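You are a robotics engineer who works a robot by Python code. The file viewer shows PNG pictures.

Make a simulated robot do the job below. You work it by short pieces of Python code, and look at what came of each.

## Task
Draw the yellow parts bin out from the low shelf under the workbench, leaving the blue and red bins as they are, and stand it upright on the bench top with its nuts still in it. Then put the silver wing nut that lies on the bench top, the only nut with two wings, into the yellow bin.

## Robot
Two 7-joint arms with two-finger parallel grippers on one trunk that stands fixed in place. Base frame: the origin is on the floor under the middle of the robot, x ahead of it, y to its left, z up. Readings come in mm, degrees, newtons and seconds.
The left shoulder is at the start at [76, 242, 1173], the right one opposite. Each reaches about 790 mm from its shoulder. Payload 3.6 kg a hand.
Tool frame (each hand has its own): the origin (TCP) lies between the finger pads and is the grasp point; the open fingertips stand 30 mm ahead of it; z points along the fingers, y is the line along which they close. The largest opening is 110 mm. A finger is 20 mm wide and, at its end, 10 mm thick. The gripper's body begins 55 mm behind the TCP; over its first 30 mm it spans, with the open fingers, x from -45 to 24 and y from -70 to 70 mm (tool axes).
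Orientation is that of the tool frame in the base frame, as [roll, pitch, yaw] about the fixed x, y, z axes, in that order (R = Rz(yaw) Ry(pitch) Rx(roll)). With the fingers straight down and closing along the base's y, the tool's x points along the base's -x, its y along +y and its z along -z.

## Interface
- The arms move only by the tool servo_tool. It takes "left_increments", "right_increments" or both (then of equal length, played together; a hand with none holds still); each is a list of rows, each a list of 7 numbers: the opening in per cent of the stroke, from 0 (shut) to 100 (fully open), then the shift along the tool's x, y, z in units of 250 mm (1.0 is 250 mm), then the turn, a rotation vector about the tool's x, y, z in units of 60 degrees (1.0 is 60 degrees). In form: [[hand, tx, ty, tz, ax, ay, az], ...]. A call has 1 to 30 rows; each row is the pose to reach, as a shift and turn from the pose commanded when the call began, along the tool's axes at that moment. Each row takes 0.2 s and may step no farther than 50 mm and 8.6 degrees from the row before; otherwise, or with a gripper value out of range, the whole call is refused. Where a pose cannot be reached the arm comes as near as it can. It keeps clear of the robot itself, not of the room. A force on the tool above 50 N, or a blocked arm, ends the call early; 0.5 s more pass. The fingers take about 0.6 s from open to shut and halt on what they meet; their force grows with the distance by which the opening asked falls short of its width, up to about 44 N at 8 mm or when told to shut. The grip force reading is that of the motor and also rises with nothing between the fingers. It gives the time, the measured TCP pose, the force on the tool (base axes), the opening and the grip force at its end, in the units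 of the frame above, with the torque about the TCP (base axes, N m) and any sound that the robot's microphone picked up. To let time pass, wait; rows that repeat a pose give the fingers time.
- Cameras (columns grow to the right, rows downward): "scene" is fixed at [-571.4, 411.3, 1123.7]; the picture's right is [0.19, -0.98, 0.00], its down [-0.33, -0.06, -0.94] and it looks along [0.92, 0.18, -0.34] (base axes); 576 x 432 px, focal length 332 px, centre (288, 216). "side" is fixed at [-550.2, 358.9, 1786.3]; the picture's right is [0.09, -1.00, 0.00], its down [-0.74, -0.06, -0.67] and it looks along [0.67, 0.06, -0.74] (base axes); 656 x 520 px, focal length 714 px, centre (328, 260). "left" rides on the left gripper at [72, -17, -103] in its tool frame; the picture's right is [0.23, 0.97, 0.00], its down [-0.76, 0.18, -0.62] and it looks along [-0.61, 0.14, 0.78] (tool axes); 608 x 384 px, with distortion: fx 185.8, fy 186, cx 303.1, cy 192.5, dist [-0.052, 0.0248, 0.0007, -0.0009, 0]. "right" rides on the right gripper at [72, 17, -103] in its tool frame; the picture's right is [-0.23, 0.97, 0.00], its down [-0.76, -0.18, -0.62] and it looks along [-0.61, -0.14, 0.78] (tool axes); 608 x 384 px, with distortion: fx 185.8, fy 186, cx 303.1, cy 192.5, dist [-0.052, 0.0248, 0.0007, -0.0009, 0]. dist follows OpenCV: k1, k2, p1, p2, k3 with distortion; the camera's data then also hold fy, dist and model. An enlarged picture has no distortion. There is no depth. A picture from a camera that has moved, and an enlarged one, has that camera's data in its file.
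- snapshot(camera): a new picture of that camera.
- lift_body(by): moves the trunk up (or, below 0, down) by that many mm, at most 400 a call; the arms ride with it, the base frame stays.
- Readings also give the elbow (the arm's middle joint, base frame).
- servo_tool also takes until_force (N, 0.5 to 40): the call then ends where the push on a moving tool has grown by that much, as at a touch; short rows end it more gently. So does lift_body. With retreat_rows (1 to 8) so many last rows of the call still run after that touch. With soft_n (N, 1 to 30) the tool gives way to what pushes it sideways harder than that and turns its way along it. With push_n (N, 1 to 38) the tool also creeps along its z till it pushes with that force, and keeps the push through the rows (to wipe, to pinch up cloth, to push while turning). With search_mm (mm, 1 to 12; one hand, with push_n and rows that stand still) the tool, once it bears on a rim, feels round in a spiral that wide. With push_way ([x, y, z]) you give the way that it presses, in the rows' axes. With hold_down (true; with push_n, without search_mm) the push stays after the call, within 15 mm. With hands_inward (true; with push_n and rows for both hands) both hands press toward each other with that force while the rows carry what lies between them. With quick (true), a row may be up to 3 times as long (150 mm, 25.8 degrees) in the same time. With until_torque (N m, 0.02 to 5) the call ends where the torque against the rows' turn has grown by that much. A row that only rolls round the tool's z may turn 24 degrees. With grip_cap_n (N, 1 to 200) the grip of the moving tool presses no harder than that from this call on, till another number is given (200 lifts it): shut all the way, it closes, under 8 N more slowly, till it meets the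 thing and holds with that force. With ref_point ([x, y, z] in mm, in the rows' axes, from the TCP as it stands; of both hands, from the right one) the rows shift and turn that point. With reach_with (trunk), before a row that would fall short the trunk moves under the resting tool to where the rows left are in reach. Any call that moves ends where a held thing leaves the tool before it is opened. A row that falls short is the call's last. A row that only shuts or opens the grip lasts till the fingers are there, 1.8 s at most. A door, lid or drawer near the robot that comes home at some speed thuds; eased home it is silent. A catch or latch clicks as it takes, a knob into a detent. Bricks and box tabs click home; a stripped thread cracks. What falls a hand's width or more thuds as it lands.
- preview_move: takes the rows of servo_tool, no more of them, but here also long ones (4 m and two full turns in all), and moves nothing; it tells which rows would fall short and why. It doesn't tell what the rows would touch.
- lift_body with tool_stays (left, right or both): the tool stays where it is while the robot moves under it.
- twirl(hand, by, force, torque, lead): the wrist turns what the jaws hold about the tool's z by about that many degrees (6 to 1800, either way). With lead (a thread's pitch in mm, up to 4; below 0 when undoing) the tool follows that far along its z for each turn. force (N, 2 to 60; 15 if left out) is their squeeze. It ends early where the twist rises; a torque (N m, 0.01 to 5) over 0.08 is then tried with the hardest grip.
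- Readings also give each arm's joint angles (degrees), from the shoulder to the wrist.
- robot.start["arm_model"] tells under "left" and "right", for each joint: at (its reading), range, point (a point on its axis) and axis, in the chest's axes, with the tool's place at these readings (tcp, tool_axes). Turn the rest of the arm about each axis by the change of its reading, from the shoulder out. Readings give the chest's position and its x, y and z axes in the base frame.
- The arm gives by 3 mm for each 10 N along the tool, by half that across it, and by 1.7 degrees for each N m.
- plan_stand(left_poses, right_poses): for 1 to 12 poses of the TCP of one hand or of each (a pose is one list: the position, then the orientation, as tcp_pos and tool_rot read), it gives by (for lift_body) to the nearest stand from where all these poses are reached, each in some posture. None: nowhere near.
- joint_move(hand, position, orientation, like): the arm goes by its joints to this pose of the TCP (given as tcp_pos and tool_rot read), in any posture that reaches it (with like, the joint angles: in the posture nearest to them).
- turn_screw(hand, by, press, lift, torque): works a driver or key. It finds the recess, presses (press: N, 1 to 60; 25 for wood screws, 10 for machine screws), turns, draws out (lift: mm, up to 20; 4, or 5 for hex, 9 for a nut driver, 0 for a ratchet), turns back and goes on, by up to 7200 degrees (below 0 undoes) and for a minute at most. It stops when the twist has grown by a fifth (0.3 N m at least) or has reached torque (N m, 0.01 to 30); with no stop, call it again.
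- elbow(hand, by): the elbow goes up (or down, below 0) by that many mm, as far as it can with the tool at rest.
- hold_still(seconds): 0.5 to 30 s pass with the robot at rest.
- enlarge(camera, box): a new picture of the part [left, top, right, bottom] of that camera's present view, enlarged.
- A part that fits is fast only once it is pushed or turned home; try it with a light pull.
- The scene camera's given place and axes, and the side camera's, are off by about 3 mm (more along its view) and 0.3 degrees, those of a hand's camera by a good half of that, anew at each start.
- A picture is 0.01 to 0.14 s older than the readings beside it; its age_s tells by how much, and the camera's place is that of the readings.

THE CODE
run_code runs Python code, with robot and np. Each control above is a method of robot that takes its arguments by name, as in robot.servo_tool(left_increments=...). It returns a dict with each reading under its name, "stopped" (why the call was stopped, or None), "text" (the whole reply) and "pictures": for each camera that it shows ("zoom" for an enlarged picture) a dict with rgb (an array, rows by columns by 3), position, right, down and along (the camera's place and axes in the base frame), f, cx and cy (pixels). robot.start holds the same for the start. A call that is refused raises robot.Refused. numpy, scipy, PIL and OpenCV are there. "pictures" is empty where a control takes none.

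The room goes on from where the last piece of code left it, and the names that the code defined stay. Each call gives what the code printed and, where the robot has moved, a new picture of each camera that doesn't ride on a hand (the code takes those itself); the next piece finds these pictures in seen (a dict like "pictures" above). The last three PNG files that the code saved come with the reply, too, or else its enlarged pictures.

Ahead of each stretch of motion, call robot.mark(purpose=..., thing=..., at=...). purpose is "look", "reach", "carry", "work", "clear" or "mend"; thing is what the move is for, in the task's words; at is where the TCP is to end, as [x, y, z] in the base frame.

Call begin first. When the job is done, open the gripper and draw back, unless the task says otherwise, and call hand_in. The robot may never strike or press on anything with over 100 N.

Request:
begin()

```text
The code runs in /workdir/runs/start0.
time_s: 0.0
left_tcp_pos: [291.7, 409.9, 1166.4]
left_tool_rot: [179.9, 0.0, -180.0]
left_force: [-0.7, 0.0, -0.5]
left_torque: [0.03, 0.0, -0.03]
left_finger_gap: 110.1
left_gripper_force: 0.0
left_joint angles: [32.7, 139.9, -15.6, 125.2, 163.7, -92.4, 39.6]
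left_elbow: [6.7, 451.8, 1398.7]
right_tcp_pos: [435.7, 54.6, 1125.7]
right_tool_rot: [-180.0, 0.0, -179.9]
right_force: [0.0, -1.1, 0.2]
right_torque: [0.01, -0.01, 0.0]
right_finger_gap: 110.0
right_gripper_force: 0.2
right_joint angles: [125.0, 2.3, -95.2, 83.4, -98.5, 108.4, -135.0]
right_elbow: [356.3, -225.8, 1308.2]
trunk travel left (down, up): [-290.0, 474.0]
chest position: [57.0, 1.2, 1177.4]
chest axes: [[0.9875, 0.0002, -0.1574], [-0.0002, 1.0, -0.0002], [0.1574, 0.0002, 0.9875]]
at 0 s; pictures: scene, side
```

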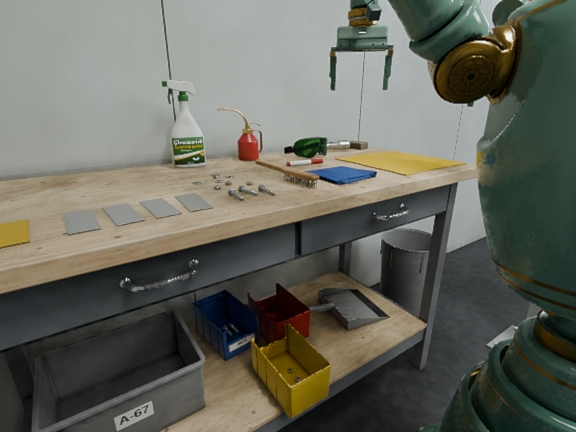

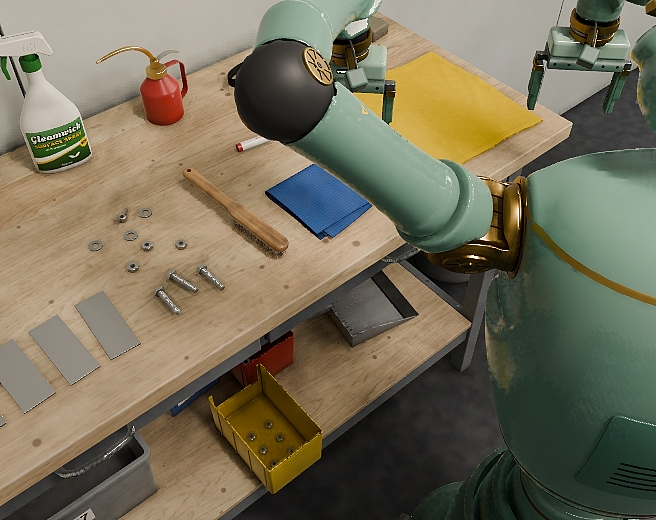

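```python
import json
print(robot.start.keys())
print(robot.start['text'])
print(robot.start['arm_model'])
for k,v in robot.start['pictures'].items():
    print(k,{a:b for a,b in v.items() if a!='rgb'})
from PIL import Image
def sv(r,name,key='zoom'):
    Image.fromarray(r['pictures'][key]['rgb']).save(name)
z1=robot.enlarge(camera='side',box=[190,340,350,510]); sv(z1,'z1.png')
z2=robot.enlarge(camera='scene',box=[180,270,360,430]); sv(z2,'z2.png')
z3=robot.enlarge(camera='side',box=[70,190,240,330]); sv(z3,'z3.png')
for z in (z1,z2,z3): print({a:b for a,b in z['pictures']['zoom'].items() if a!='rgb'}, z['pictures']['zoom']['rgb'].shape)
```

```text
dict_keys(['stopped', 'text', 'time_s', 'left_tcp_pos', 'left_tool_rot', 'left_force', 'left_torque', 'left_finger_gap', 'left_gripper_force', 'left_joint angles', 'left_elbow', 'right_tcp_pos', 'right_tool_rot', 'right_force', 'right_torque', 'right_finger_gap', 'right_gripper_force', 'right_joint angles', 'right_elbow', 'trunk travel left (down, up)', 'chest position', 'chest axes', 'pictures', 'arm_model'])
time_s: 0.0
left_tcp_pos: [291.7, 409.9, 1166.4]
left_tool_rot: [179.9, 0.0, -180.0]
left_force: [-0.7, 0.0, -0.5]
left_torque: [0.03, 0.0, -0.03]
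left_finger_gap: 110.1
left_gripper_force: 0.0
left_joint angles: [32.7, 139.9, -15.6, 125.2, 163.7, -92.4, 39.6]
left_elbow: [6.7, 451.8, 1398.7]
right_tcp_pos: [435.7, 54.6, 1125.7]
right_tool_rot: [-180.0, 0.0, -179.9]
right_force: [0.0, -1.1, 0.2]
right_torque: [0.01, -0.01, 0.0]
right_finger_gap: 110.0
right_gripper_force: 0.2
right_joint angles: [125.0, 2.3, -95.2, 83.4, -98.5, 108.4, -135.0]
right_elbow: [356.3, -225.8, 1308.2]
trunk travel left (down, up): [-290.0, 474.0]
chest position: [57.0, 1.2, 1177.4]
chest axes: [[0.9875, 0.0002, -0.1574], [-0.0002, 1.0, -0.0002], [0.1574, 0.0002, 0.9875]]
{'left': {'at': [32.71, 139.94, -15.62, 125.25, 163.74, -92.44, 39.57], 'range': [[-66.0, 170.0], [-23.0, 147.0], [-147.0, 147.0], [2.0, 144.0], [-164.0, 164.0], [-164.0, 164.0], [-172.0, 172.0]], 'point': [[19.4, 173.4, 0.2], [19.4, 241.5, 0.2], [-19.3, 301.7, 60.5], [-83.3, 448.2, 212.1], [12.0, 448.3, 227.7], [203.4, 408.5, 215.0], [212.0, 408.5, 160.6]], 'axis': [[0.0, -1.0, -0.0002], [0.8412, -0.0001, 0.5408], [0.4139, -0.6434, -0.644], [0.1087, 0.7373, -0.6668], [-0.977, 0.2031, 0.0652], [-0.6235, -0.6676, 0.4069], [-0.1575, -0.0002, 0.9875]], 'slides': [False, False, False, False, False, False, False], 'tcp': [233.3, 408.6, 27.3], 'tool_axes': [[-0.9875, 0.0, -0.1575], [0.0, 1.0, 0.0002], [0.1575, 0.0002, -0.9875]]}, 'right': {'at': [124.97, 2.31, -95.24, 83.44, -98.49, 108.37, -135.02], 'range': [[-66.0, 170.0], [-23.0, 147.0], [-147.0, 147.0], [2.0, 144.0], [-164.0, 164.0], [-164.0, 164.0], [-172.0, 172.0]], 'point': [[19.5, -173.9, 0.2], [19.5, -241.9, 0.2], [96.1, -245.7, 53.8], [277.3, -225.5, 177.5], [317.2, -139.3, 195.5], [352.1, 53.4, 198.3], [360.7, 53.4, 144.0]], 'axis': [[0.0, -1.0, -0.0002], [0.5735, 0.0002, -0.8192], [0.8185, -0.0404, 0.5731], [-0.5681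, 0.091, 0.8179], [0.1781, 0.9839, 0.0143], [-0.5263, 0.6122, -0.5901], [0.157, 0.0, -0.9876]], 'slides': [False, False, False, False, False, False, False], 'tcp': [381.9, 53.4, 10.7], 'tool_axes': [[-0.9876, -0.0005, -0.157], [-0.0005, 1.0, -0.0001], [0.157, 0.0, -0.9876]]}}
scene {'position': array([-571.4,  411.3, 1123.7]), 'right': array([ 0.1889, -0.982 ,  0.    ]), 'down': array([-0.3314, -0.0637, -0.9413]), 'along': array([ 0.9244,  0.1778, -0.3375]), 'f': 331.7, 'cx': 288.0, 'cy': 216.0, 'age_s': 0.033}
right {'position': array([ 364.1,   70.1, 1229.1]), 'right': array([ 2.260e-01,  9.741e-01, -1.000e-04]), 'down': array([ 0.7623, -0.1767,  0.6226]), 'along': array([ 0.6065, -0.1409, -0.7825]), 'f': 185.8, 'cx': 303.1, 'cy': 192.5, 'fy': 186.0, 'dist': array([-0.052 ,  0.0248,  0.0007, -0.0009,  0.    ]), 'model': 'radial', 'age_s': 0.024}
left {'position': array([ 220.3,  392.3, 1269.2]), 'right': array([-2.283e-01,  9.736e-01, -4.000e-04]), 'down': array([0.7614, 0.1788, 0.6231]), 'along': array([ 0.6067,  0.1419, -0.7822]), 'f': 185.8, 'cx': 303.1, 'cy': 192.5, 'fy': 186.0, 'dist': array([-0.052 ,  0.0248,  0.0007, -0.0009,  0.    ]), 'model': 'radial', 'age_s': 0.04}
side {'position': array([-550.2,  358.9, 1786.3]), 'right': array([ 0.0859, -0.9963,  0.    ]), 'down': array([-0.7374, -0.0636, -0.6725]), 'along': array([ 0.67  ,  0.0577, -0.7401]), 'f': 714.3, 'cx': 328.0, 'cy': 260.0, 'age_s': 0.015}
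{'position': array([-550.2,  358.9, 1786.3]), 'right': array([ 0.0859, -0.9963,  0.    ]), 'down': array([-0.7374, -0.0636, -0.6725]), 'along': array([ 0.67  ,  0.0577, -0.7401]), 'f': 2185.1, 'cx': 505.4, 'cy': -244.7, 'age_s': 0.015} (520, 656, 3)
{'position': array([-571.4,  411.3, 1123.7]), 'right': array([ 0.1889, -0.982 ,  0.    ]), 'down': array([-0.3314, -0.0637, -0.9413]), 'along': array([ 0.9244,  0.1778, -0.3375]), 'f': 895.7, 'cx': 336.6, 'cy': -145.8, 'age_s': 0.033} (432, 576, 3)
{'position': array([-550.2,  358.9, 1786.3]), 'right': array([ 0.0859, -0.9963,  0.    ]), 'down': array([-0.7374, -0.0636, -0.6725]), 'along': array([ 0.67  ,  0.0577, -0.7401]), 'f': 2653.3, 'cx': 970.6, 'cy': 260.0, 'age_s': 0.015} (520, 656, 3)
at 0 s; pictures: z1.png, z2.png, z3.png
```

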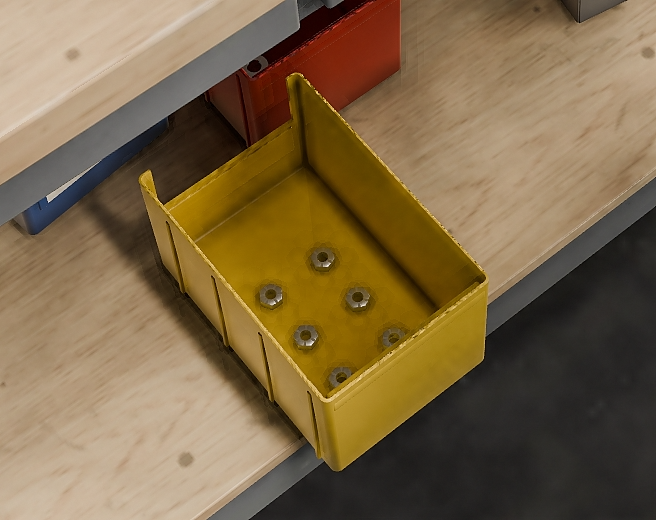

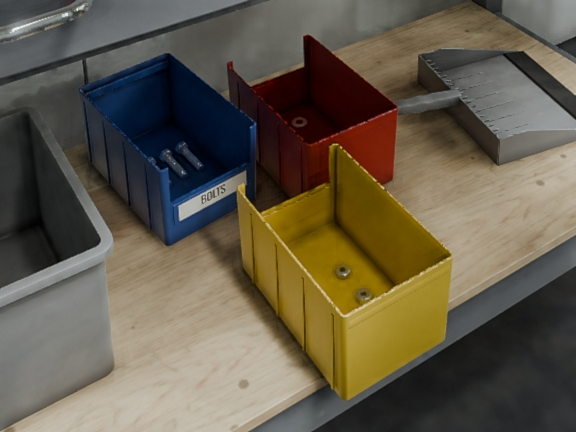

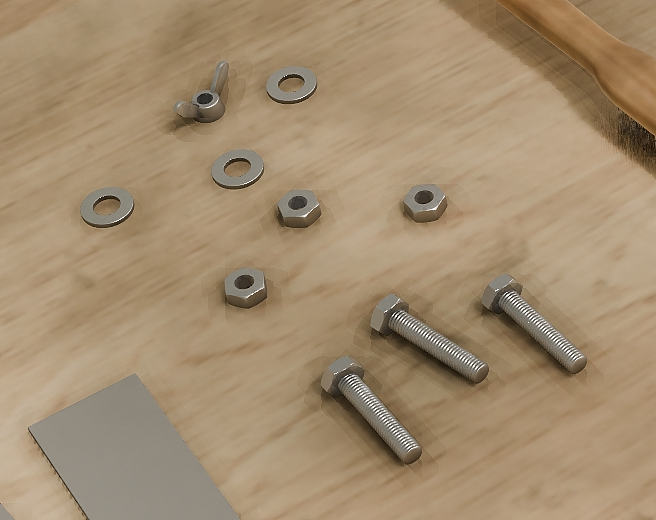

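```python
import cv2
from scipy.spatial.transform import Rotation as Rot
np.set_printoptions(precision=1,suppress=True)
def ray(p,u,v):
    if 'dist' in p and p['dist'] is not None:
        K=np.array([[p['f'],0,p['cx']],[0,p.get('fy',p['f']),p['cy']],[0,0,1]])
        x,y=cv2.undistortPoints(np.array([[[u,v]]],float),K,np.array(p['dist']))[0,0]
    else:
        x=(u-p['cx'])/p['f']; y=(v-p['cy'])/p['f']
    d=np.array(p['along'])+x*np.array(p['right'])+y*np.array(p['down'])
    return np.array(p['position'],float),d/np.linalg.norm(d)
def tri(*obs):
    A=np.zeros((3,3));b=np.zeros(3);rs=[]
    for p,u,v in obs:
        o,d=ray(p,u,v);M=np.eye(3)-np.outer(d,d);A+=M;b+=M@o;rs.append((o,M))
    X=np.linalg.solve(A,b)
    return X,[round(float(np.linalg.norm(M@(X-o))),1) for o,M in rs]
def onz(p,u,v,z):
    o,d=ray(p,u,v);return o+d*(z-o[2])/d[2]
def proj(p,X):
    X=np.array(X,float)-p['position'];x=X@p['right']/(X@p['along']);y=X@p['down']/(X@p['along'])
    if 'dist' in p and p['dist'] is not None:
        k1,k2,p1,p2,k3=p['dist'];r2=x*x+y*y;s=1+k1*r2+k2*r2*r2+k3*r2**3
        x,y=x*s+2*p1*x*y+p2*(r2+2*x*x),y*s+p1*(r2+2*y*y)+2*p2*x*y
    return np.array([p['cx']+p['f']*x,p['cy']+p.get('fy',p['f'])*y])
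P1=z1['pictures']['zoom'];P2=z2['pictures']['zoom'];P3=z3['pictures']['zoom']
S=robot.start['pictures']['scene'];D=robot.start['pictures']['side']
for n,a,b in [('near-left top',(328,401),(343,316)),('near-right top',(487,279),(452,256)),('far-right top',(294,75),(335,146)),('far-left top',(144,175),(241,186)),('near-left bot',(337,471),(346,399)),('near-right bot',(484,358),(445,340))]:
    print(n,tri((P1,*a),(P2,*b)))
z4=robot.enlarge(camera='scene',box=[180,160,290,215]); sv(z4,'z4.png');P4=z4['pictures']['zoom']
for k in('left','right'):
    Image.fromarray(robot.start['pictures'][k]['rgb']).resize((1216,768),Image.LANCZOS).save(k+'.png')
```

```text
near-left top (array([122.7, 539.1, 367.1]), [0.9, 0.9])
near-right top (array([224.5, 436.4, 368.2]), [2.5, 2.5])
far-right top (array([387.5, 601. , 366.8]), [3.0, 3.0])
far-left top (array([289.5, 699.5, 367.4]), [2.7, 2.7])
near-left bot (array([125. , 537.9, 249.4]), [2.9, 2.9])
near-right bot (array([226.2, 439.4, 242.9]), [2.7, 2.7])
at 0 s; pictures: z4.png, left.png, right.png
```

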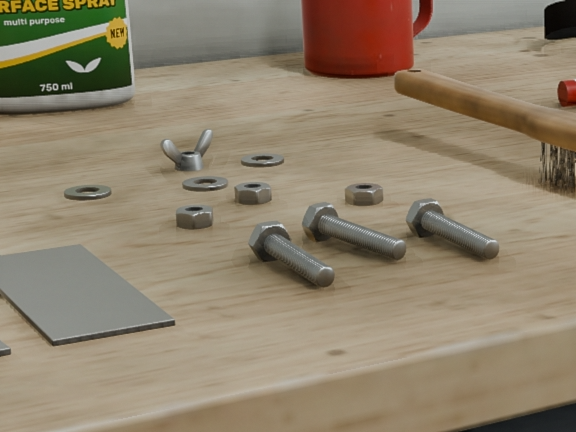

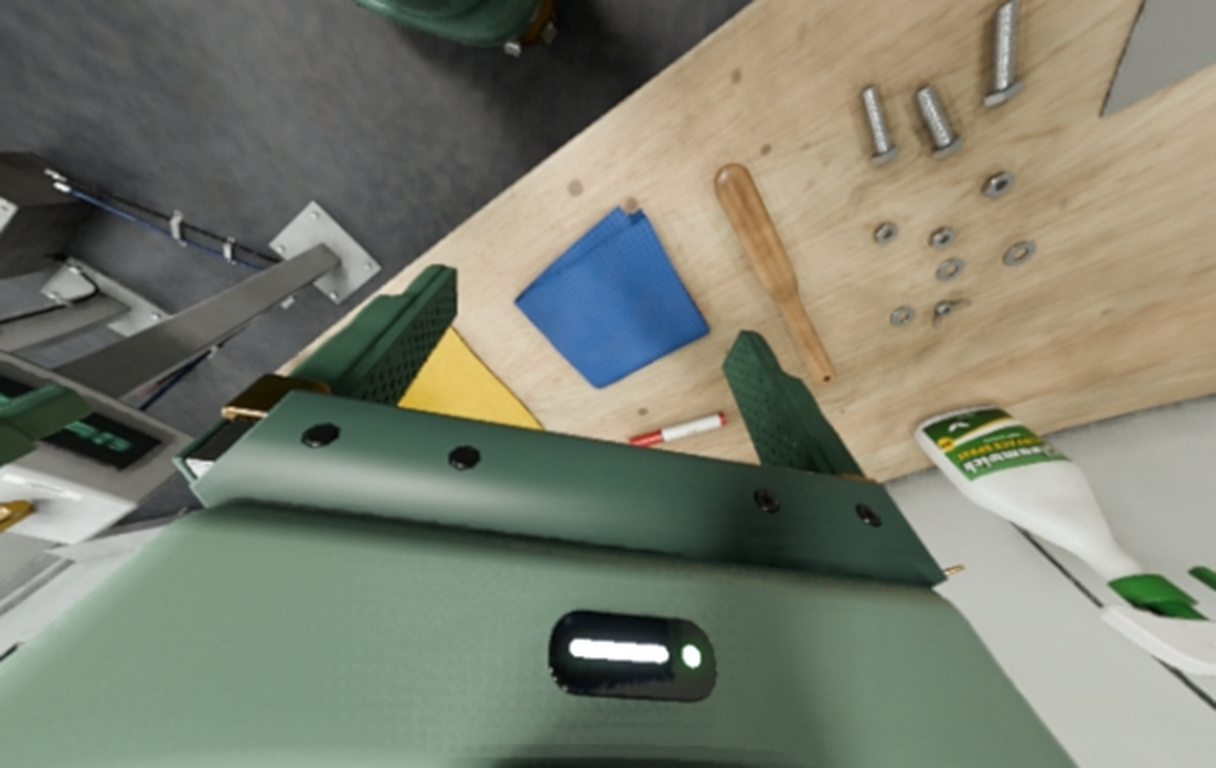

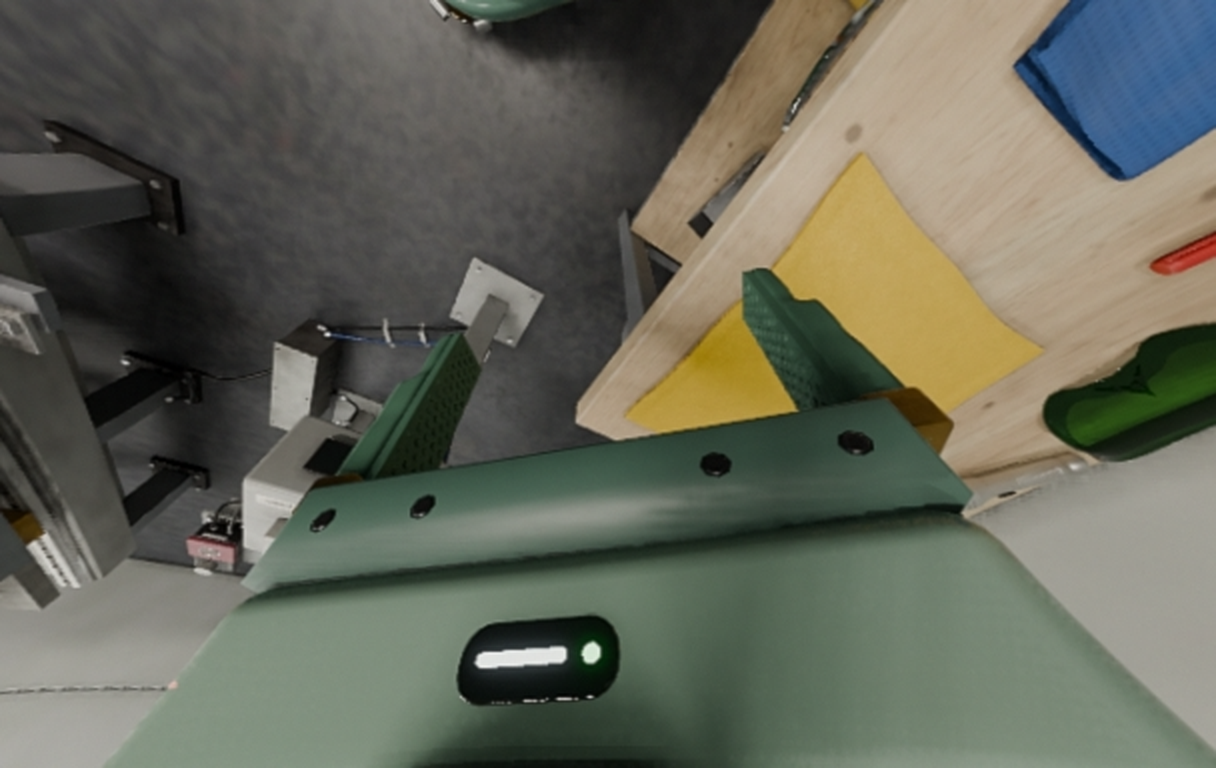

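```python
L0=robot.start['pictures']['left'];R0=robot.start['pictures']['right']
for n,a,b,c in [('wing hub',(205,99),(188,154),(944/2,309/2)),('washer1',(292,83),(262,159),(902/2,315/2)),('washer2',(237,168),(205,183),(949/2,269/2)),('washer3',(107,206),(88,191),(1018/2,252/2)),('nut',(245,282),(195,210),(997/2,183/2)),('plate corner',(136,374),(80,245),(1103/2,116/2))]:
    print(n,tri((P3,*a),(P4,*b)),tri((P3,*a),(P4,*b),(L0,*c)))
print('wing tips',tri((P3,222,63),(P4,209,130)),tri((P3,179,103),(P4,166,140)))
z5=robot.enlarge(camera='scene',box=[0,180,288,396]); sv(z5,'z5.png');P5=z5['pictures']['zoom']
z6=robot.enlarge(camera='scene',box=[240,130,500,325]); sv(z6,'z6.png');P6=z6['pictures']['zoom']
z7=robot.enlarge(camera='side',box=[0,260,328,520]); sv(z7,'z7.png');P7=z7['pictures']['zoom']
```

```text
wing hub (array([315.1, 795.4, 909.6]), [1.1, 1.1]) (array([312.5, 793.9, 910.2]), [2.1, 0.7, 1.8])
washer1 (array([335. , 760. , 903.8]), [1.0, 1.0]) (array([331.4, 758.3, 905.1]), [2.2, 0.9, 1.5])
washer2 (array([277.7, 770.9, 903.3]), [1.1, 1.1]) (array([274.8, 769.3, 904.2]), [2.2, 0.9, 1.6])
washer3 (array([248.6, 823.6, 903.6]), [1.1, 1.1]) (array([245.2, 821.6, 904.7]), [2.3, 0.8, 1.8])
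nut (array([203.8, 745.8, 908.7]), [1.1, 1.1]) (array([200.5, 743.7, 909.6]), [2.8, 0.4, 2.6])
plate corner (array([151.8, 781.2, 903.5]), [0.6, 0.6]) (array([148.7, 779.5, 905.2]), [1.6, 1.0, 0.9])
wing tips (array([329.1, 788.4, 920.4]), [1.5, 1.5]) (array([301. , 801.4, 920.3]), [1.1, 1.1])
at 0 s; pictures: z5.png, z6.png, z7.png
```

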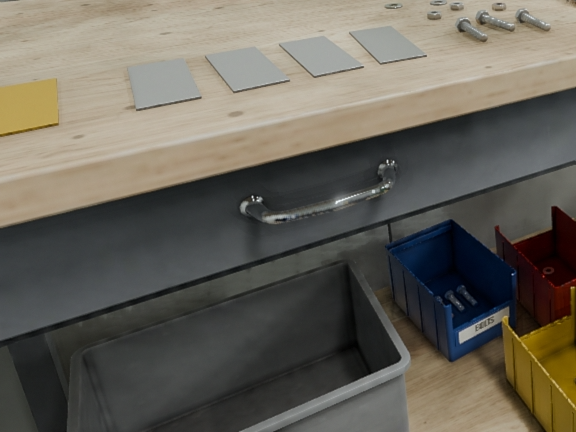

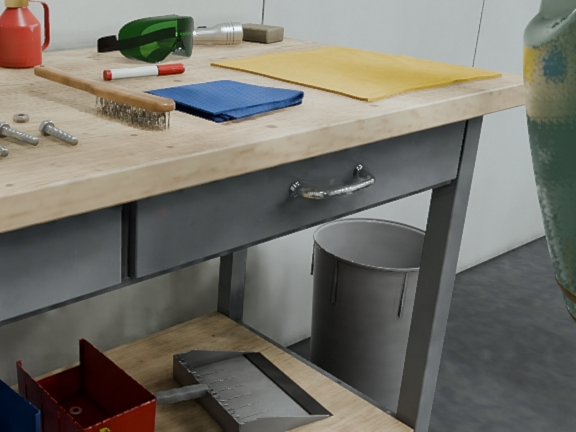

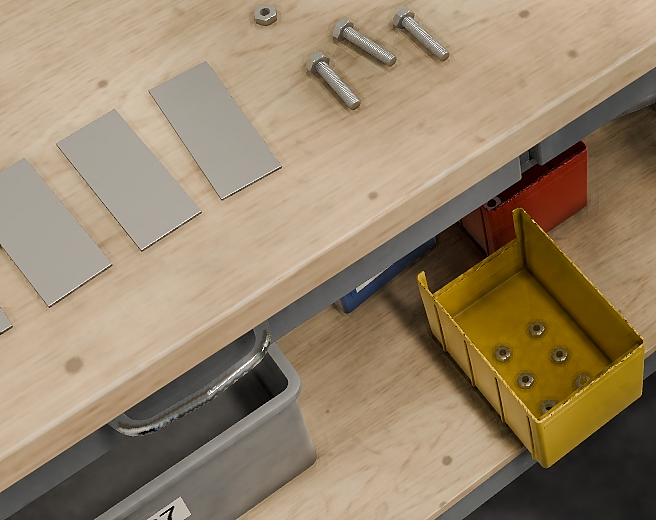

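```python
ZT=902
e=[onz(P7,0,458,ZT),onz(P7,656,33,ZT),onz(D,570,122,ZT),onz(P5,0,185,ZT),onz(P6,0,190,ZT),onz(P6,520,86,ZT)]
for x in e: print(x)
d=e[2]-e[0];print(np.degrees(np.arctan2(d[1],d[0])))
a=np.radians(45)
U=np.array([np.cos(a),np.sin(a),0]);V=np.array([-np.sin(a),np.cos(a),0])
def uv(X): return np.array([X@U,X@V,X[2]])
for x in e: print('edge',uv(x))
for n,a_,b in [('near-left top',(328,401),(343,316)),('near-right top',(487,279),(452,256)),('far-right top',(294,75),(335,146)),('far-left top',(144,175),(241,186)),('near-left bot',(337,471),(346,399)),('near-right bot',(484,358),(445,340))]:
    print(n,uv(tri((P1,*a_),(P2,*b))[0]))
print('drawer corner',uv(tri((P7,521,178),(P6,122,281))[0]),tri((P7,521,178),(P6,122,281))[1])
print('drawer corner2',uv(tri((P7,541,165),(P6,134,279))[0]),tri((P7,541,165),(P6,134,279))[1])
print('handle',uv(tri((P7,130,430),(P5,272,219))[0]),tri((P7,130,430),(P5,272,219))[1])
print('handle',uv(tri((P7,266,345),(P5,388,185))[0]),tri((P7,266,345),(P5,388,185))[1])
print('red top corner',uv(tri((P7,586,143),(P2,397,109))[0]),tri((P7,586,143),(P2,397,109))[1])
print('red bot corner',uv(tri((P7,586,207),(P2,393,180))[0]),tri((P7,586,207),(P2,393,180))[1])
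print('blue bot corner',uv(tri((P7,346,314),(P2,168,245))[0]),tri((P7,346,314),(P2,168,245))[1])
print('knot shelf',uv(tri((P1,186,459),(P2,243,384))[0]),tri((P1,186,459),(P2,243,384))[1])
print('grey tub corner',uv(tri((P7,300,385),(P2,110,243))[0]),tri((P7,300,385),(P2,110,243))[1])
for pt in [(200,516),(656,175)]: print('shelf edge',uv(onz(P1,*pt,247)))
for n,px in [('brush end',(280,245)),('brush end2',(187,172)),('bolt',(222,287)),('bolt',(178,312)),('plate',(140,343)),('plate',(103,292)),('cloth',(265,193)),('cloth',(320,238)),('cloth',(372,205)),('cloth',(313,164)),('marker',(238,147)),('oil',(165,115)),('spray',(60,160)),('wing',(123,217)),('yellow',(463,163)),('yellow',(542,121)),('yellow',(433,53)),('back',(0,152)),('back',(230,58))]:
    print(n,uv(onz(D,*px,ZT if 'brush' not in n else 930)),onz(D,*px,ZT))
```

```text
[-185.5  816.7  902. ]
[214.  424.7 902. ]
[669.4 -28.9 902. ]
[-257.9  865.3  902. ]
[ 19.1 621.8 902. ]
[602.   12.9 902. ]
-44.68499973627519
edge [446.4 708.7 902. ]
edge [451.6 149.  902. ]
edge [ 453.  -493.8  902. ]
edge [429.5 794.2 902. ]
edge [453.2 426.2 902. ]
edge [ 434.8 -416.5  902. ]
near-left top [468.  294.4 367.1]
near-right top [467.3 149.8 368.2]
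far-right top [699.  150.9 366.8]
far-left top [699.3 289.9 367.4]
near-left bot [468.7 292.  249.4]
near-right bot [470.6 150.8 242.9]
drawer corner [501.2 260.1 744.8] [2.5, 2.5]
drawer corner2 [506.2 237.1 738.6] [0.6, 0.6]
handle [476.2 632.5 793.8] [2.1, 2.1]
handle [471.6 523.4 796.8] [0.1, 0.1]
red top corner [729.9  24.2 355.2] [3.2, 3.2]
red bot corner [711.2  43.2 254. ] [3.4, 3.4]
blue bot corner [780.2 359.3 249.3] [3.2, 3.2]
knot shelf [553.1 370.3 239.2] [1.6, 1.6]
grey tub corner [636.4 474.  424.8] [0.5, 0.5]
shelf edge [508.4 389.8 247. ]
shelf edge [504.7 -55.2 247. ]
brush end [536.7 181.  930. ] [277.7 512.4 902. ]
brush end2 [791.6 199.1 930. ] [450.7 711.7 902. ]
bolt [544.8 294.7 902. ] [176.8 593.6 902. ]
bolt [546.7 376.6 902. ] [120.3 652.8 902. ]
plate [532.8 452.4 902. ] [ 56.9 696.7 902. ]
plate [659.2 447.  902. ] [150.  782.2 902. ]
cloth [680.4 107.1 902. ] [405.4 556.8 902. ]
cloth [527.6 103.1 902. ] [300.1 446.  902. ]
cloth [530.9 -21.1 902. ] [390.3 360.5 902. ]
cloth [687.1 -11.7 902. ] [494.1 477.5 902. ]
marker [821.  68. 902.] [532.4 628.6 902. ]
oil [1002.3  122.6  902. ] [622.  795.4 902. ]
spray [1008.4  351.8  902. ] [464.2 961.8 902. ]
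wing [791.7 336.9 902. ] [321.6 798.1 902. ]
yellow [ 505.1 -232.6  902. ] [521.6 192.7 902. ]
yellow [ 491.7 -453.   902. ] [667.9  27.4 902. ]
yellow [ 812.1 -465.8  902. ] [903.6 244.8 902. ]
back [1105.5  430.1  902. ] [ 477.6 1085.8  902. ]
back [1091.8 -101.2  902. ] [843.6 700.4 902. ]
at 0 s; pictures: none, as the robot has not moved
```

```python
def W(u,v,z): return u*U+v*V+np.array([0,0,z])
def Rm(rpy): return Rot.from_euler('xyz',rpy,degrees=True).as_matrix()
def rpy(R): return Rot.from_matrix(R).as_euler('xyz',degrees=True)
def Rdown(yang):
    # fingers down, tool y at heading yang (deg)
    a=np.radians(yang);y=np.array([np.cos(a),np.sin(a),0]);z=np.array([0,0,-1.]);return np.c_[np.cross(y,z),y,z]
def pose(p,R): return [float(x) for x in list(p)+list(rpy(R))]
g=pose(W(469,221.5,345),Rdown(45));g2=pose(W(469,221.5,345),Rdown(225))
pl=pose(W(490,-125,1000),Rdown(45));wn=pose([313,794,930],Rdown(65))
for n,ps in [('g',[g]),('g2',[g2]),('pl',[pl]),('wn',[wn]),('g+pl',[g,pl]),('pl+wn',[pl,wn])]:
    try:
        r=robot.plan_stand(left_poses=ps);print(n,r['text'] if isinstance(r,dict) else r)
    except Exception as ex: print(n,ex)
z=robot.enlarge(camera='scene',box=[270,350,340,420]); sv(z,'a.png');P8=z['pictures']['zoom']
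z=robot.enlarge(camera='scene',box=[188,282,268,362]); sv(z,'b.png')
z=robot.enlarge(camera='side',box=[240,410,340,500]); sv(z,'c.png');P9=z['pictures']['zoom']
```

```text
g by: -200.0
g2 by: -200.0
pl by: 0.0
wn by: None
g+pl by: -200.0
pl+wn by: None
at 0 s; pictures: scene, side, a.png, b.png, c.png
```

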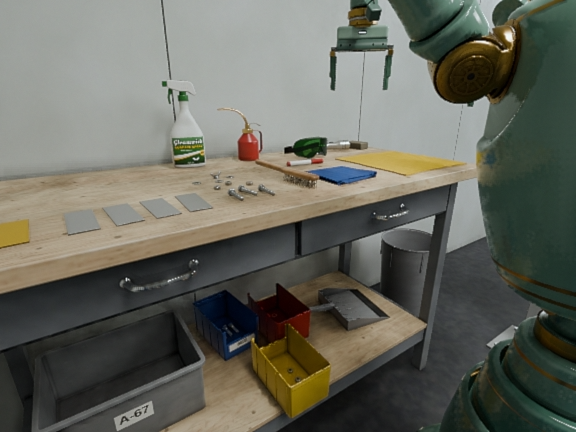

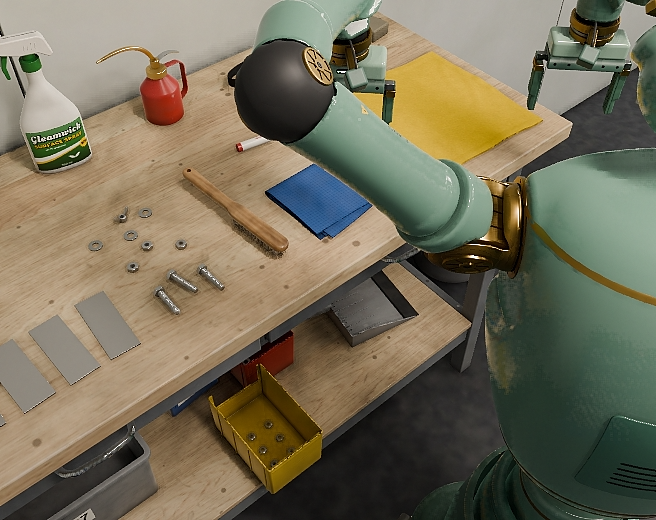

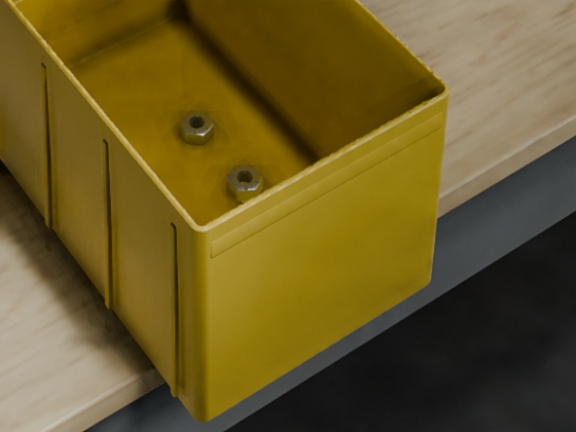

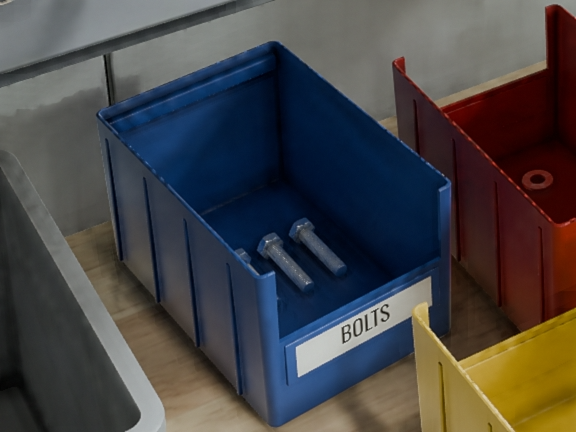

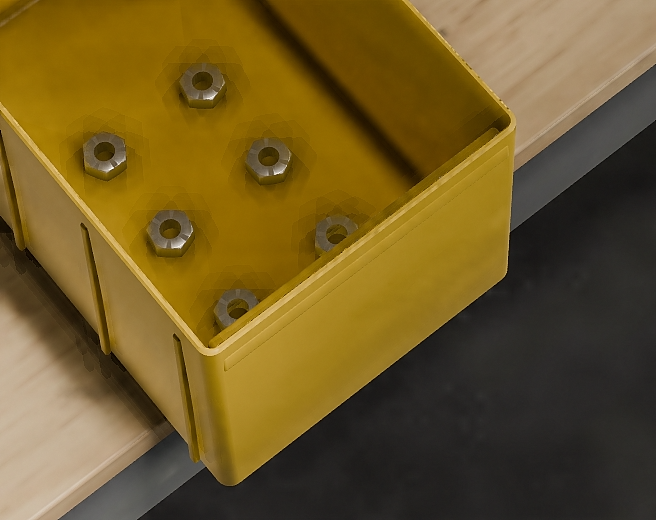

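```python
AM=robot.start['arm_model']
def fk(q,side='left',chest=None):
    m=AM[side];R=np.eye(3);t=np.zeros(3);pts=[];axs=[]
    for i in range(7):
        p=np.array(m['point'][i]);a=np.array(m['axis'][i]);a=a/np.linalg.norm(a)
        pts.append(R@p+t);axs.append(R@a)
        Ri=Rot.from_rotvec(a*np.radians(q[i]-m['at'][i])).as_matrix()
        t=R@(p-Ri@p)+t;R=R@Ri
    tcp=R@np.array(m['tcp'])+t;Rt=R@np.array(m['tool_axes']).T
    pts=np.array(pts);axs=np.array(axs)
    if chest is not None:
        c,C=chest;tcp=C@tcp+c;Rt=C@Rt;pts=pts@C.T+c;axs=axs@C.T
    return tcp,Rt,pts,axs
def chest_of(r): return np.array(r['chest position']),np.array(r['chest axes']).T
ch0=chest_of(robot.start)
t,R,pts,axs=fk(robot.start['left_joint angles'],'left',ch0);print(t,rpy(R));print(pts)
print(np.linalg.norm(np.diff(pts,axis=0),axis=1))
def tiltR(R,heading,ang):
    # lean so that the fingers point toward heading
    h=np.radians(heading);ax=np.cross([0,0,-1.],[np.cos(h),np.sin(h),0]);return Rot.from_rotvec(ax*np.radians(ang)).as_matrix()@R
for ya in (65,-25,155):
  for tl in (5,10,15,20,30):
    r=robot.plan_stand(left_poses=[pose([313,794,925],tiltR(Rdown(ya),67,tl))]);print(ya,tl,r['text'])
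def rows_to(p0,R0,poses,grip):
    out=[]
    for i,(p,R) in enumerate(poses):
        gp=grip[i] if hasattr(grip,'__len__') else grip
        out.append([float(gp)]+list(map(float,R0.T@(np.array(p)-p0)/250))+list(map(float,np.degrees(Rot.from_matrix(R0.T@R).as_rotvec())/60)))
    return out
p0=np.array(robot.start['left_tcp_pos']);R0_=Rm(robot.start['left_tool_rot'])
r=robot.preview_move(left_increments=rows_to(p0,R0_,[(W(330,300,1100),Rdown(70)),(W(320,330,800),Rdown(45)),(W(400,250,600),Rdown(45))],100))
print(r)
```

```text
[ 292.   410.  1167.7] [-180.     0.1 -179.9]
[[  76.2  174.6 1174.5]
 [  76.1  242.7 1174.5]
 [  47.4  303.  1240.1]
 [   8.1  449.6 1399.8]
 [ 104.7  449.7 1400.2]
 [ 291.7  409.9 1357.7]
 [ 291.7  409.9 1302.6]]
[ 68.1  93.6 220.3  96.6 195.9  55.1]
65 5 by: -100.0
65 10 by: -100.0
65 15 by: -100.0
65 20 by: -100.0
65 30 by: -100.0
-25 5 by: -100.0
-25 10 by: -100.0
-25 15 by: -100.0
-25 20 by: -100.0
-25 30 by: -100.0
155 5 by: -100.0
155 10 by: -100.0
155 15 by: -100.0
155 20 by: -100.0
155 30 by: -100.0
{'stopped': None, 'text': 'left hand would fall short: row 1, 2, 3 (row 1: joint 2, 4, 5 at its end (1 is at the shoulder); short by 125.0 mm and 9.0 degrees; another posture of the arm reaches the last pose; with reach_with the robot looks for a place from which the rows are in reach)', 'left hand would fall short': 'row 1, 2, 3 (row 1: joint 2, 4, 5 at its end (1 is at the shoulder); short by 125.0 mm and 9.0 degrees; another posture of the arm reaches the last pose; with reach_with the robot looks for a place from which the rows are in reach)', 'pictures': {}}
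at 0 s; pictures: scene, side
```

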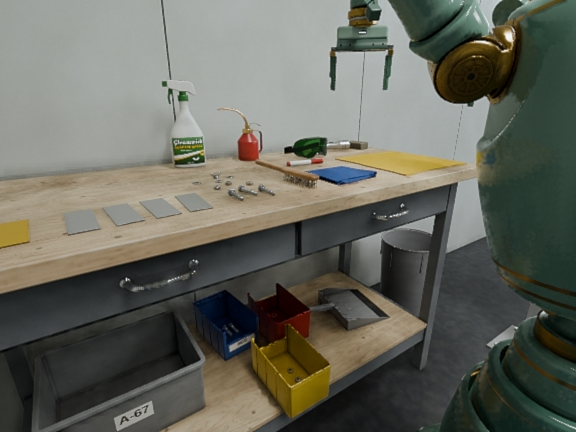

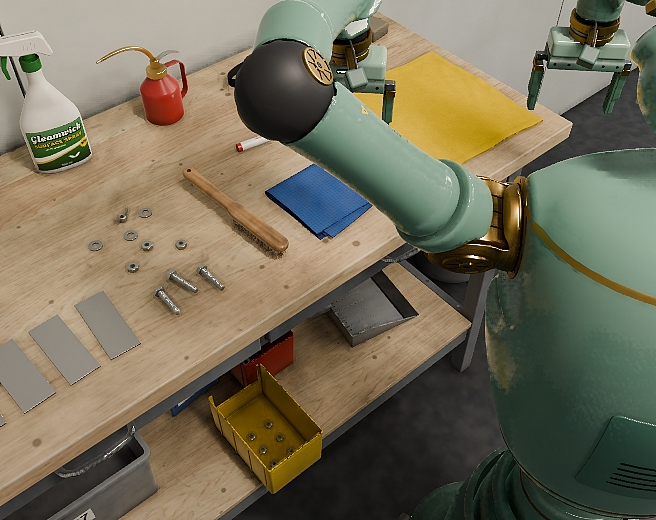

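```python
def sil(p,u,v):
    o,d=ray(p,u,v);dh=d[:2]/np.linalg.norm(d[:2]);n=np.array([-dh[1],dh[0]])
    s=-(o[:2]@dh)/np.linalg.norm(d[:2]);X=o+d*s
    return round(float(o[:2]@n)),round(float(np.degrees(np.arctan2(n[1],n[0])))),round(float(X[2]))
for px in [(478,165),(481,210),(492,260),(510,288),(535,310),(515,335),(490,345),(478,375),(455,400),(435,428)]: print('scene',px,sil(S,*px))
for px in [(486,320),(488,380),(500,430),(510,450),(470,480),(420,510)]: print('side',px,sil(D,*px))
# top-down views of bench top
def ortho(p,z,u0=430,u1=1120,v0=-520,v1=900,s=1.0):
    us=np.arange(u1,u0,-1/s);vs=np.arange(v1,v0,-1/s);vv,uu=np.meshgrid(vs,us)
    X=uu[...,None]*U+vv[...,None]*V+np.array([0,0,z])-p['position']
    dd=X@p['along'];x=X@p['right']/dd;y=X@p['down']/dd
    if p.get('dist') is not None:
        k1,k2,p1,p2,k3=p['dist'];r2=x*x+y*y;sc=1+k1*r2+k2*r2*r2
        x,y=x*sc+2*p1*x*y+p2*(r2+2*x*x),y*sc+p1*(r2+2*y*y)+2*p2*x*y
    mx=(p['cx']+p['f']*x).astype(np.float32);my=(p['cy']+p.get('fy',p['f'])*y).astype(np.float32);mx[dd<=0]=-10
    im=cv2.remap(np.ascontiguousarray(p['rgb']),mx,my,cv2.INTER_LINEAR)
    for u in range(int(np.ceil(u0/100))*100,u1,100):
        cv2.line(im,(0,int((u1-u)*s)),(im.shape[1],int((u1-u)*s)),(255,0,255),1);cv2.putText(im,str(u),(2,int((u1-u)*s)-2),0,0.4,(255,0,0),1)
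    for v in range(int(np.ceil(v0/100))*100,v1,100):
        cv2.line(im,(int((v1-v)*s),0),(int((v1-v)*s),im.shape[0]),(255,0,255),1);cv2.putText(im,str(v),(int((v1-v)*s)+2,12),0,0.4,(255,0,0),1)
    return im
Image.fromarray(ortho(D,ZT)).save('a.png');Image.fromarray(ortho(R0,ZT)).save('b.png');Image.fromarray(ortho(L0,ZT)).save('c.png')
```

```text
scene (478, 165) (202, 71, 1010)
scene (481, 210) (183, 69, 928)
scene (492, 260) (149, 66, 831)
scene (510, 288) (110, 63, 780)
scene (535, 310) (65, 60, 748)
scene (515, 335) (83, 61, 682)
scene (490, 345) (119, 64, 642)
scene (478, 375) (126, 65, 559)
scene (455, 400) (157, 67, 473)
scene (435, 428) (185, 69, 373)
side (486, 320) (204, 75, 1020)
side (488, 380) (179, 73, 876)
side (500, 430) (138, 69, 739)
side (510, 450) (112, 67, 684)
side (470, 480) (158, 71, 546)
side (420, 510) (233, 78, 402)
at 0 s; pictures: a.png, b.png, c.png
```

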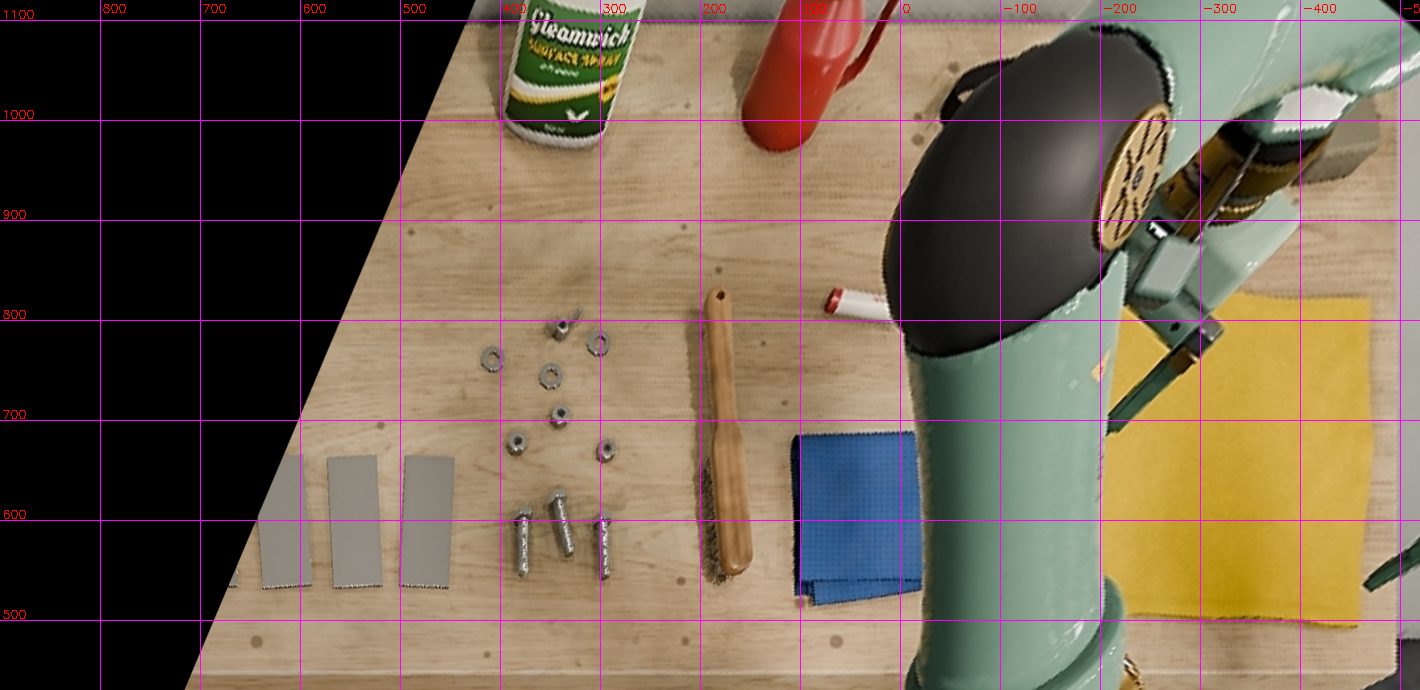

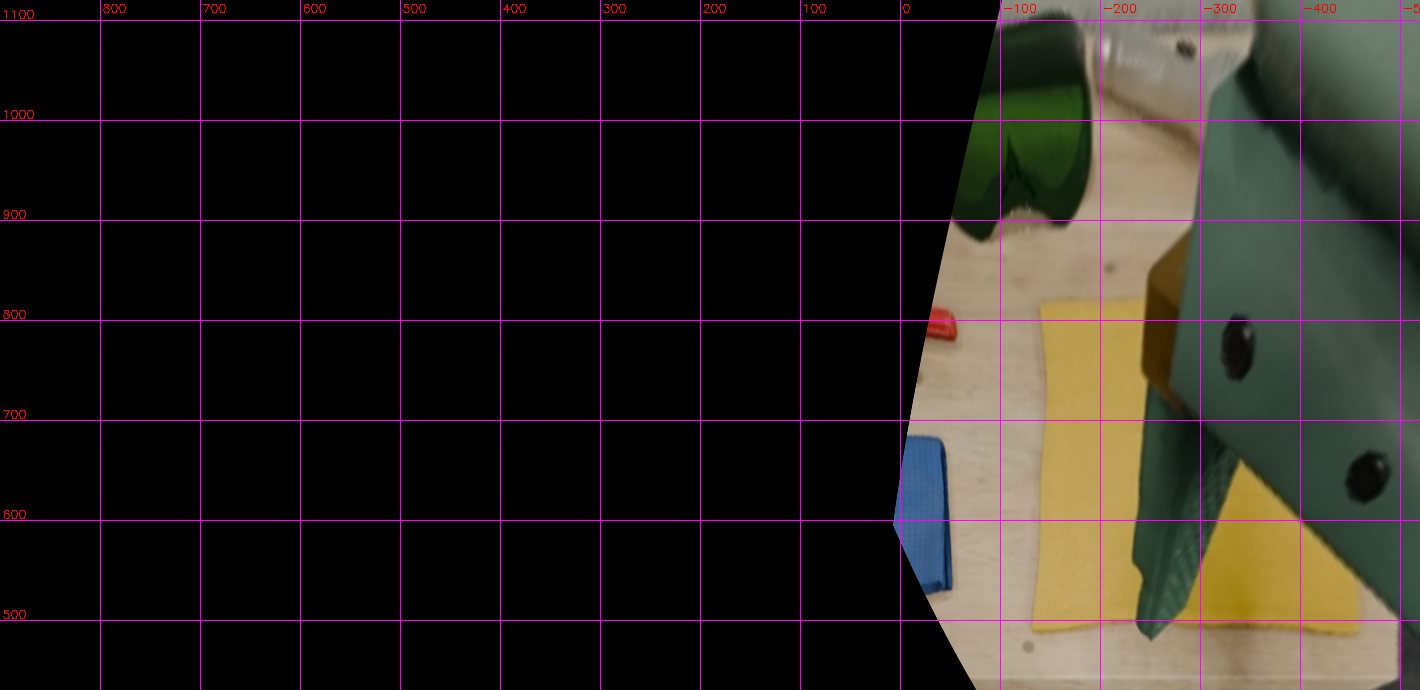

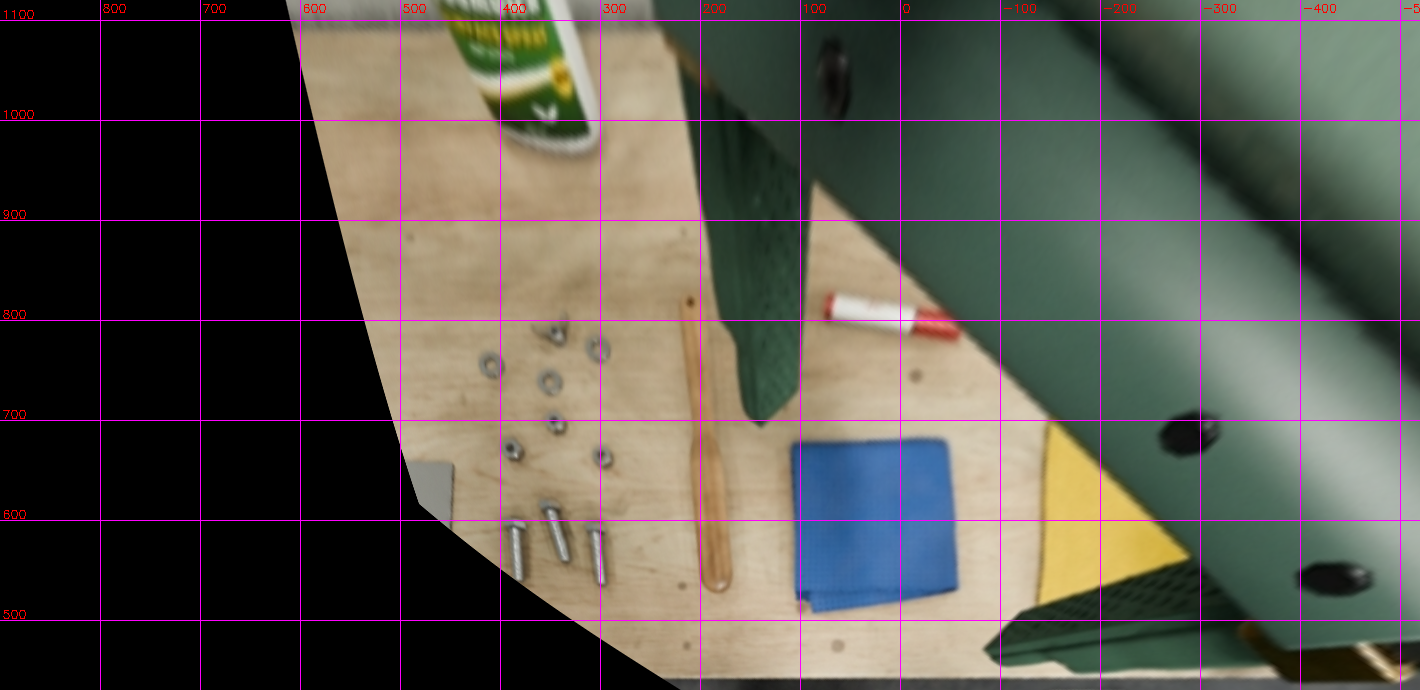

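```python
from scipy.optimize import least_squares
lim=np.array(AM['left']['range'],float)
def ik(p,R,q0,chest,side='left',wq=0.002,qref=None):
    qref=q0 if qref is None else qref
    def f(q):
        t,Rt,_,_=fk(q,side,chest)
        return np.r_[t-p,Rot.from_matrix(Rt@R.T).as_rotvec()*300,wq*(q-qref)]
    s=least_squares(f,np.clip(q0,lim[:,0]+1e-3,lim[:,1]-1e-3),bounds=(lim[:,0],lim[:,1]),max_nfev=60)
    return s.x,np.linalg.norm(s.fun[:6])
q0=np.array(robot.start['left_joint angles'])
sh=fk(q0,'left',ch0)[2][1]
for j4 in (2,10,20,30,45,60,90,125,144):
    q=q0.copy();q[3]=j4;pts=fk(q,'left',ch0)[2];print(j4,round(np.linalg.norm(pts[5]-sh)),end='; ')
print()
for tl in (0,10,15,20,25,30,40):
    r=robot.plan_stand(left_poses=[pose(W(690,525,1005),tiltR(Rdown(45),135,tl))]);r2=robot.plan_stand(left_poses=[pose(W(469,221.5,348),tiltR(Rdown(45),135,tl))]);print(tl,r['text'],r2['text'])
for tl in (10,20,30):
    r=robot.preview_move(left_increments=rows_to(p0,R0_,[(W(690,525,1050),tiltR(Rdown(45),135,tl)),(W(690,525,1005),tiltR(Rdown(45),135,tl))],100));print(tl,r['text'])
    r=robot.preview_move(left_increments=rows_to(p0,R0_,[([313,794,1000],tiltR(Rdown(65),67,tl)),([313,794,925],tiltR(Rdown(65),67,tl))],100));print('wn',tl,r['text'])
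Image.fromarray(ortho(S,ZT,v0=100,v1=1300)).save('a.png')
```

```text
2 601; 10 603; 20 601; 30 595; 45 577; 60 549; 90 466; 125 330; 144 242; 
0 by: None by: -200.0
10 by: None by: -200.0
15 by: None by: -200.0
20 by: None by: -200.0
25 by: 0.0 by: -200.0
30 by: 0.0 by: -200.0
40 by: 0.0 by: -200.0
10 every row is in reach
wn 10 every row is in reach
20 every row is in reach
wn 20 every row is in reach
30 every row is in reach
wn 30 every row is in reach
at 0 s; pictures: scene, side, a.png
```

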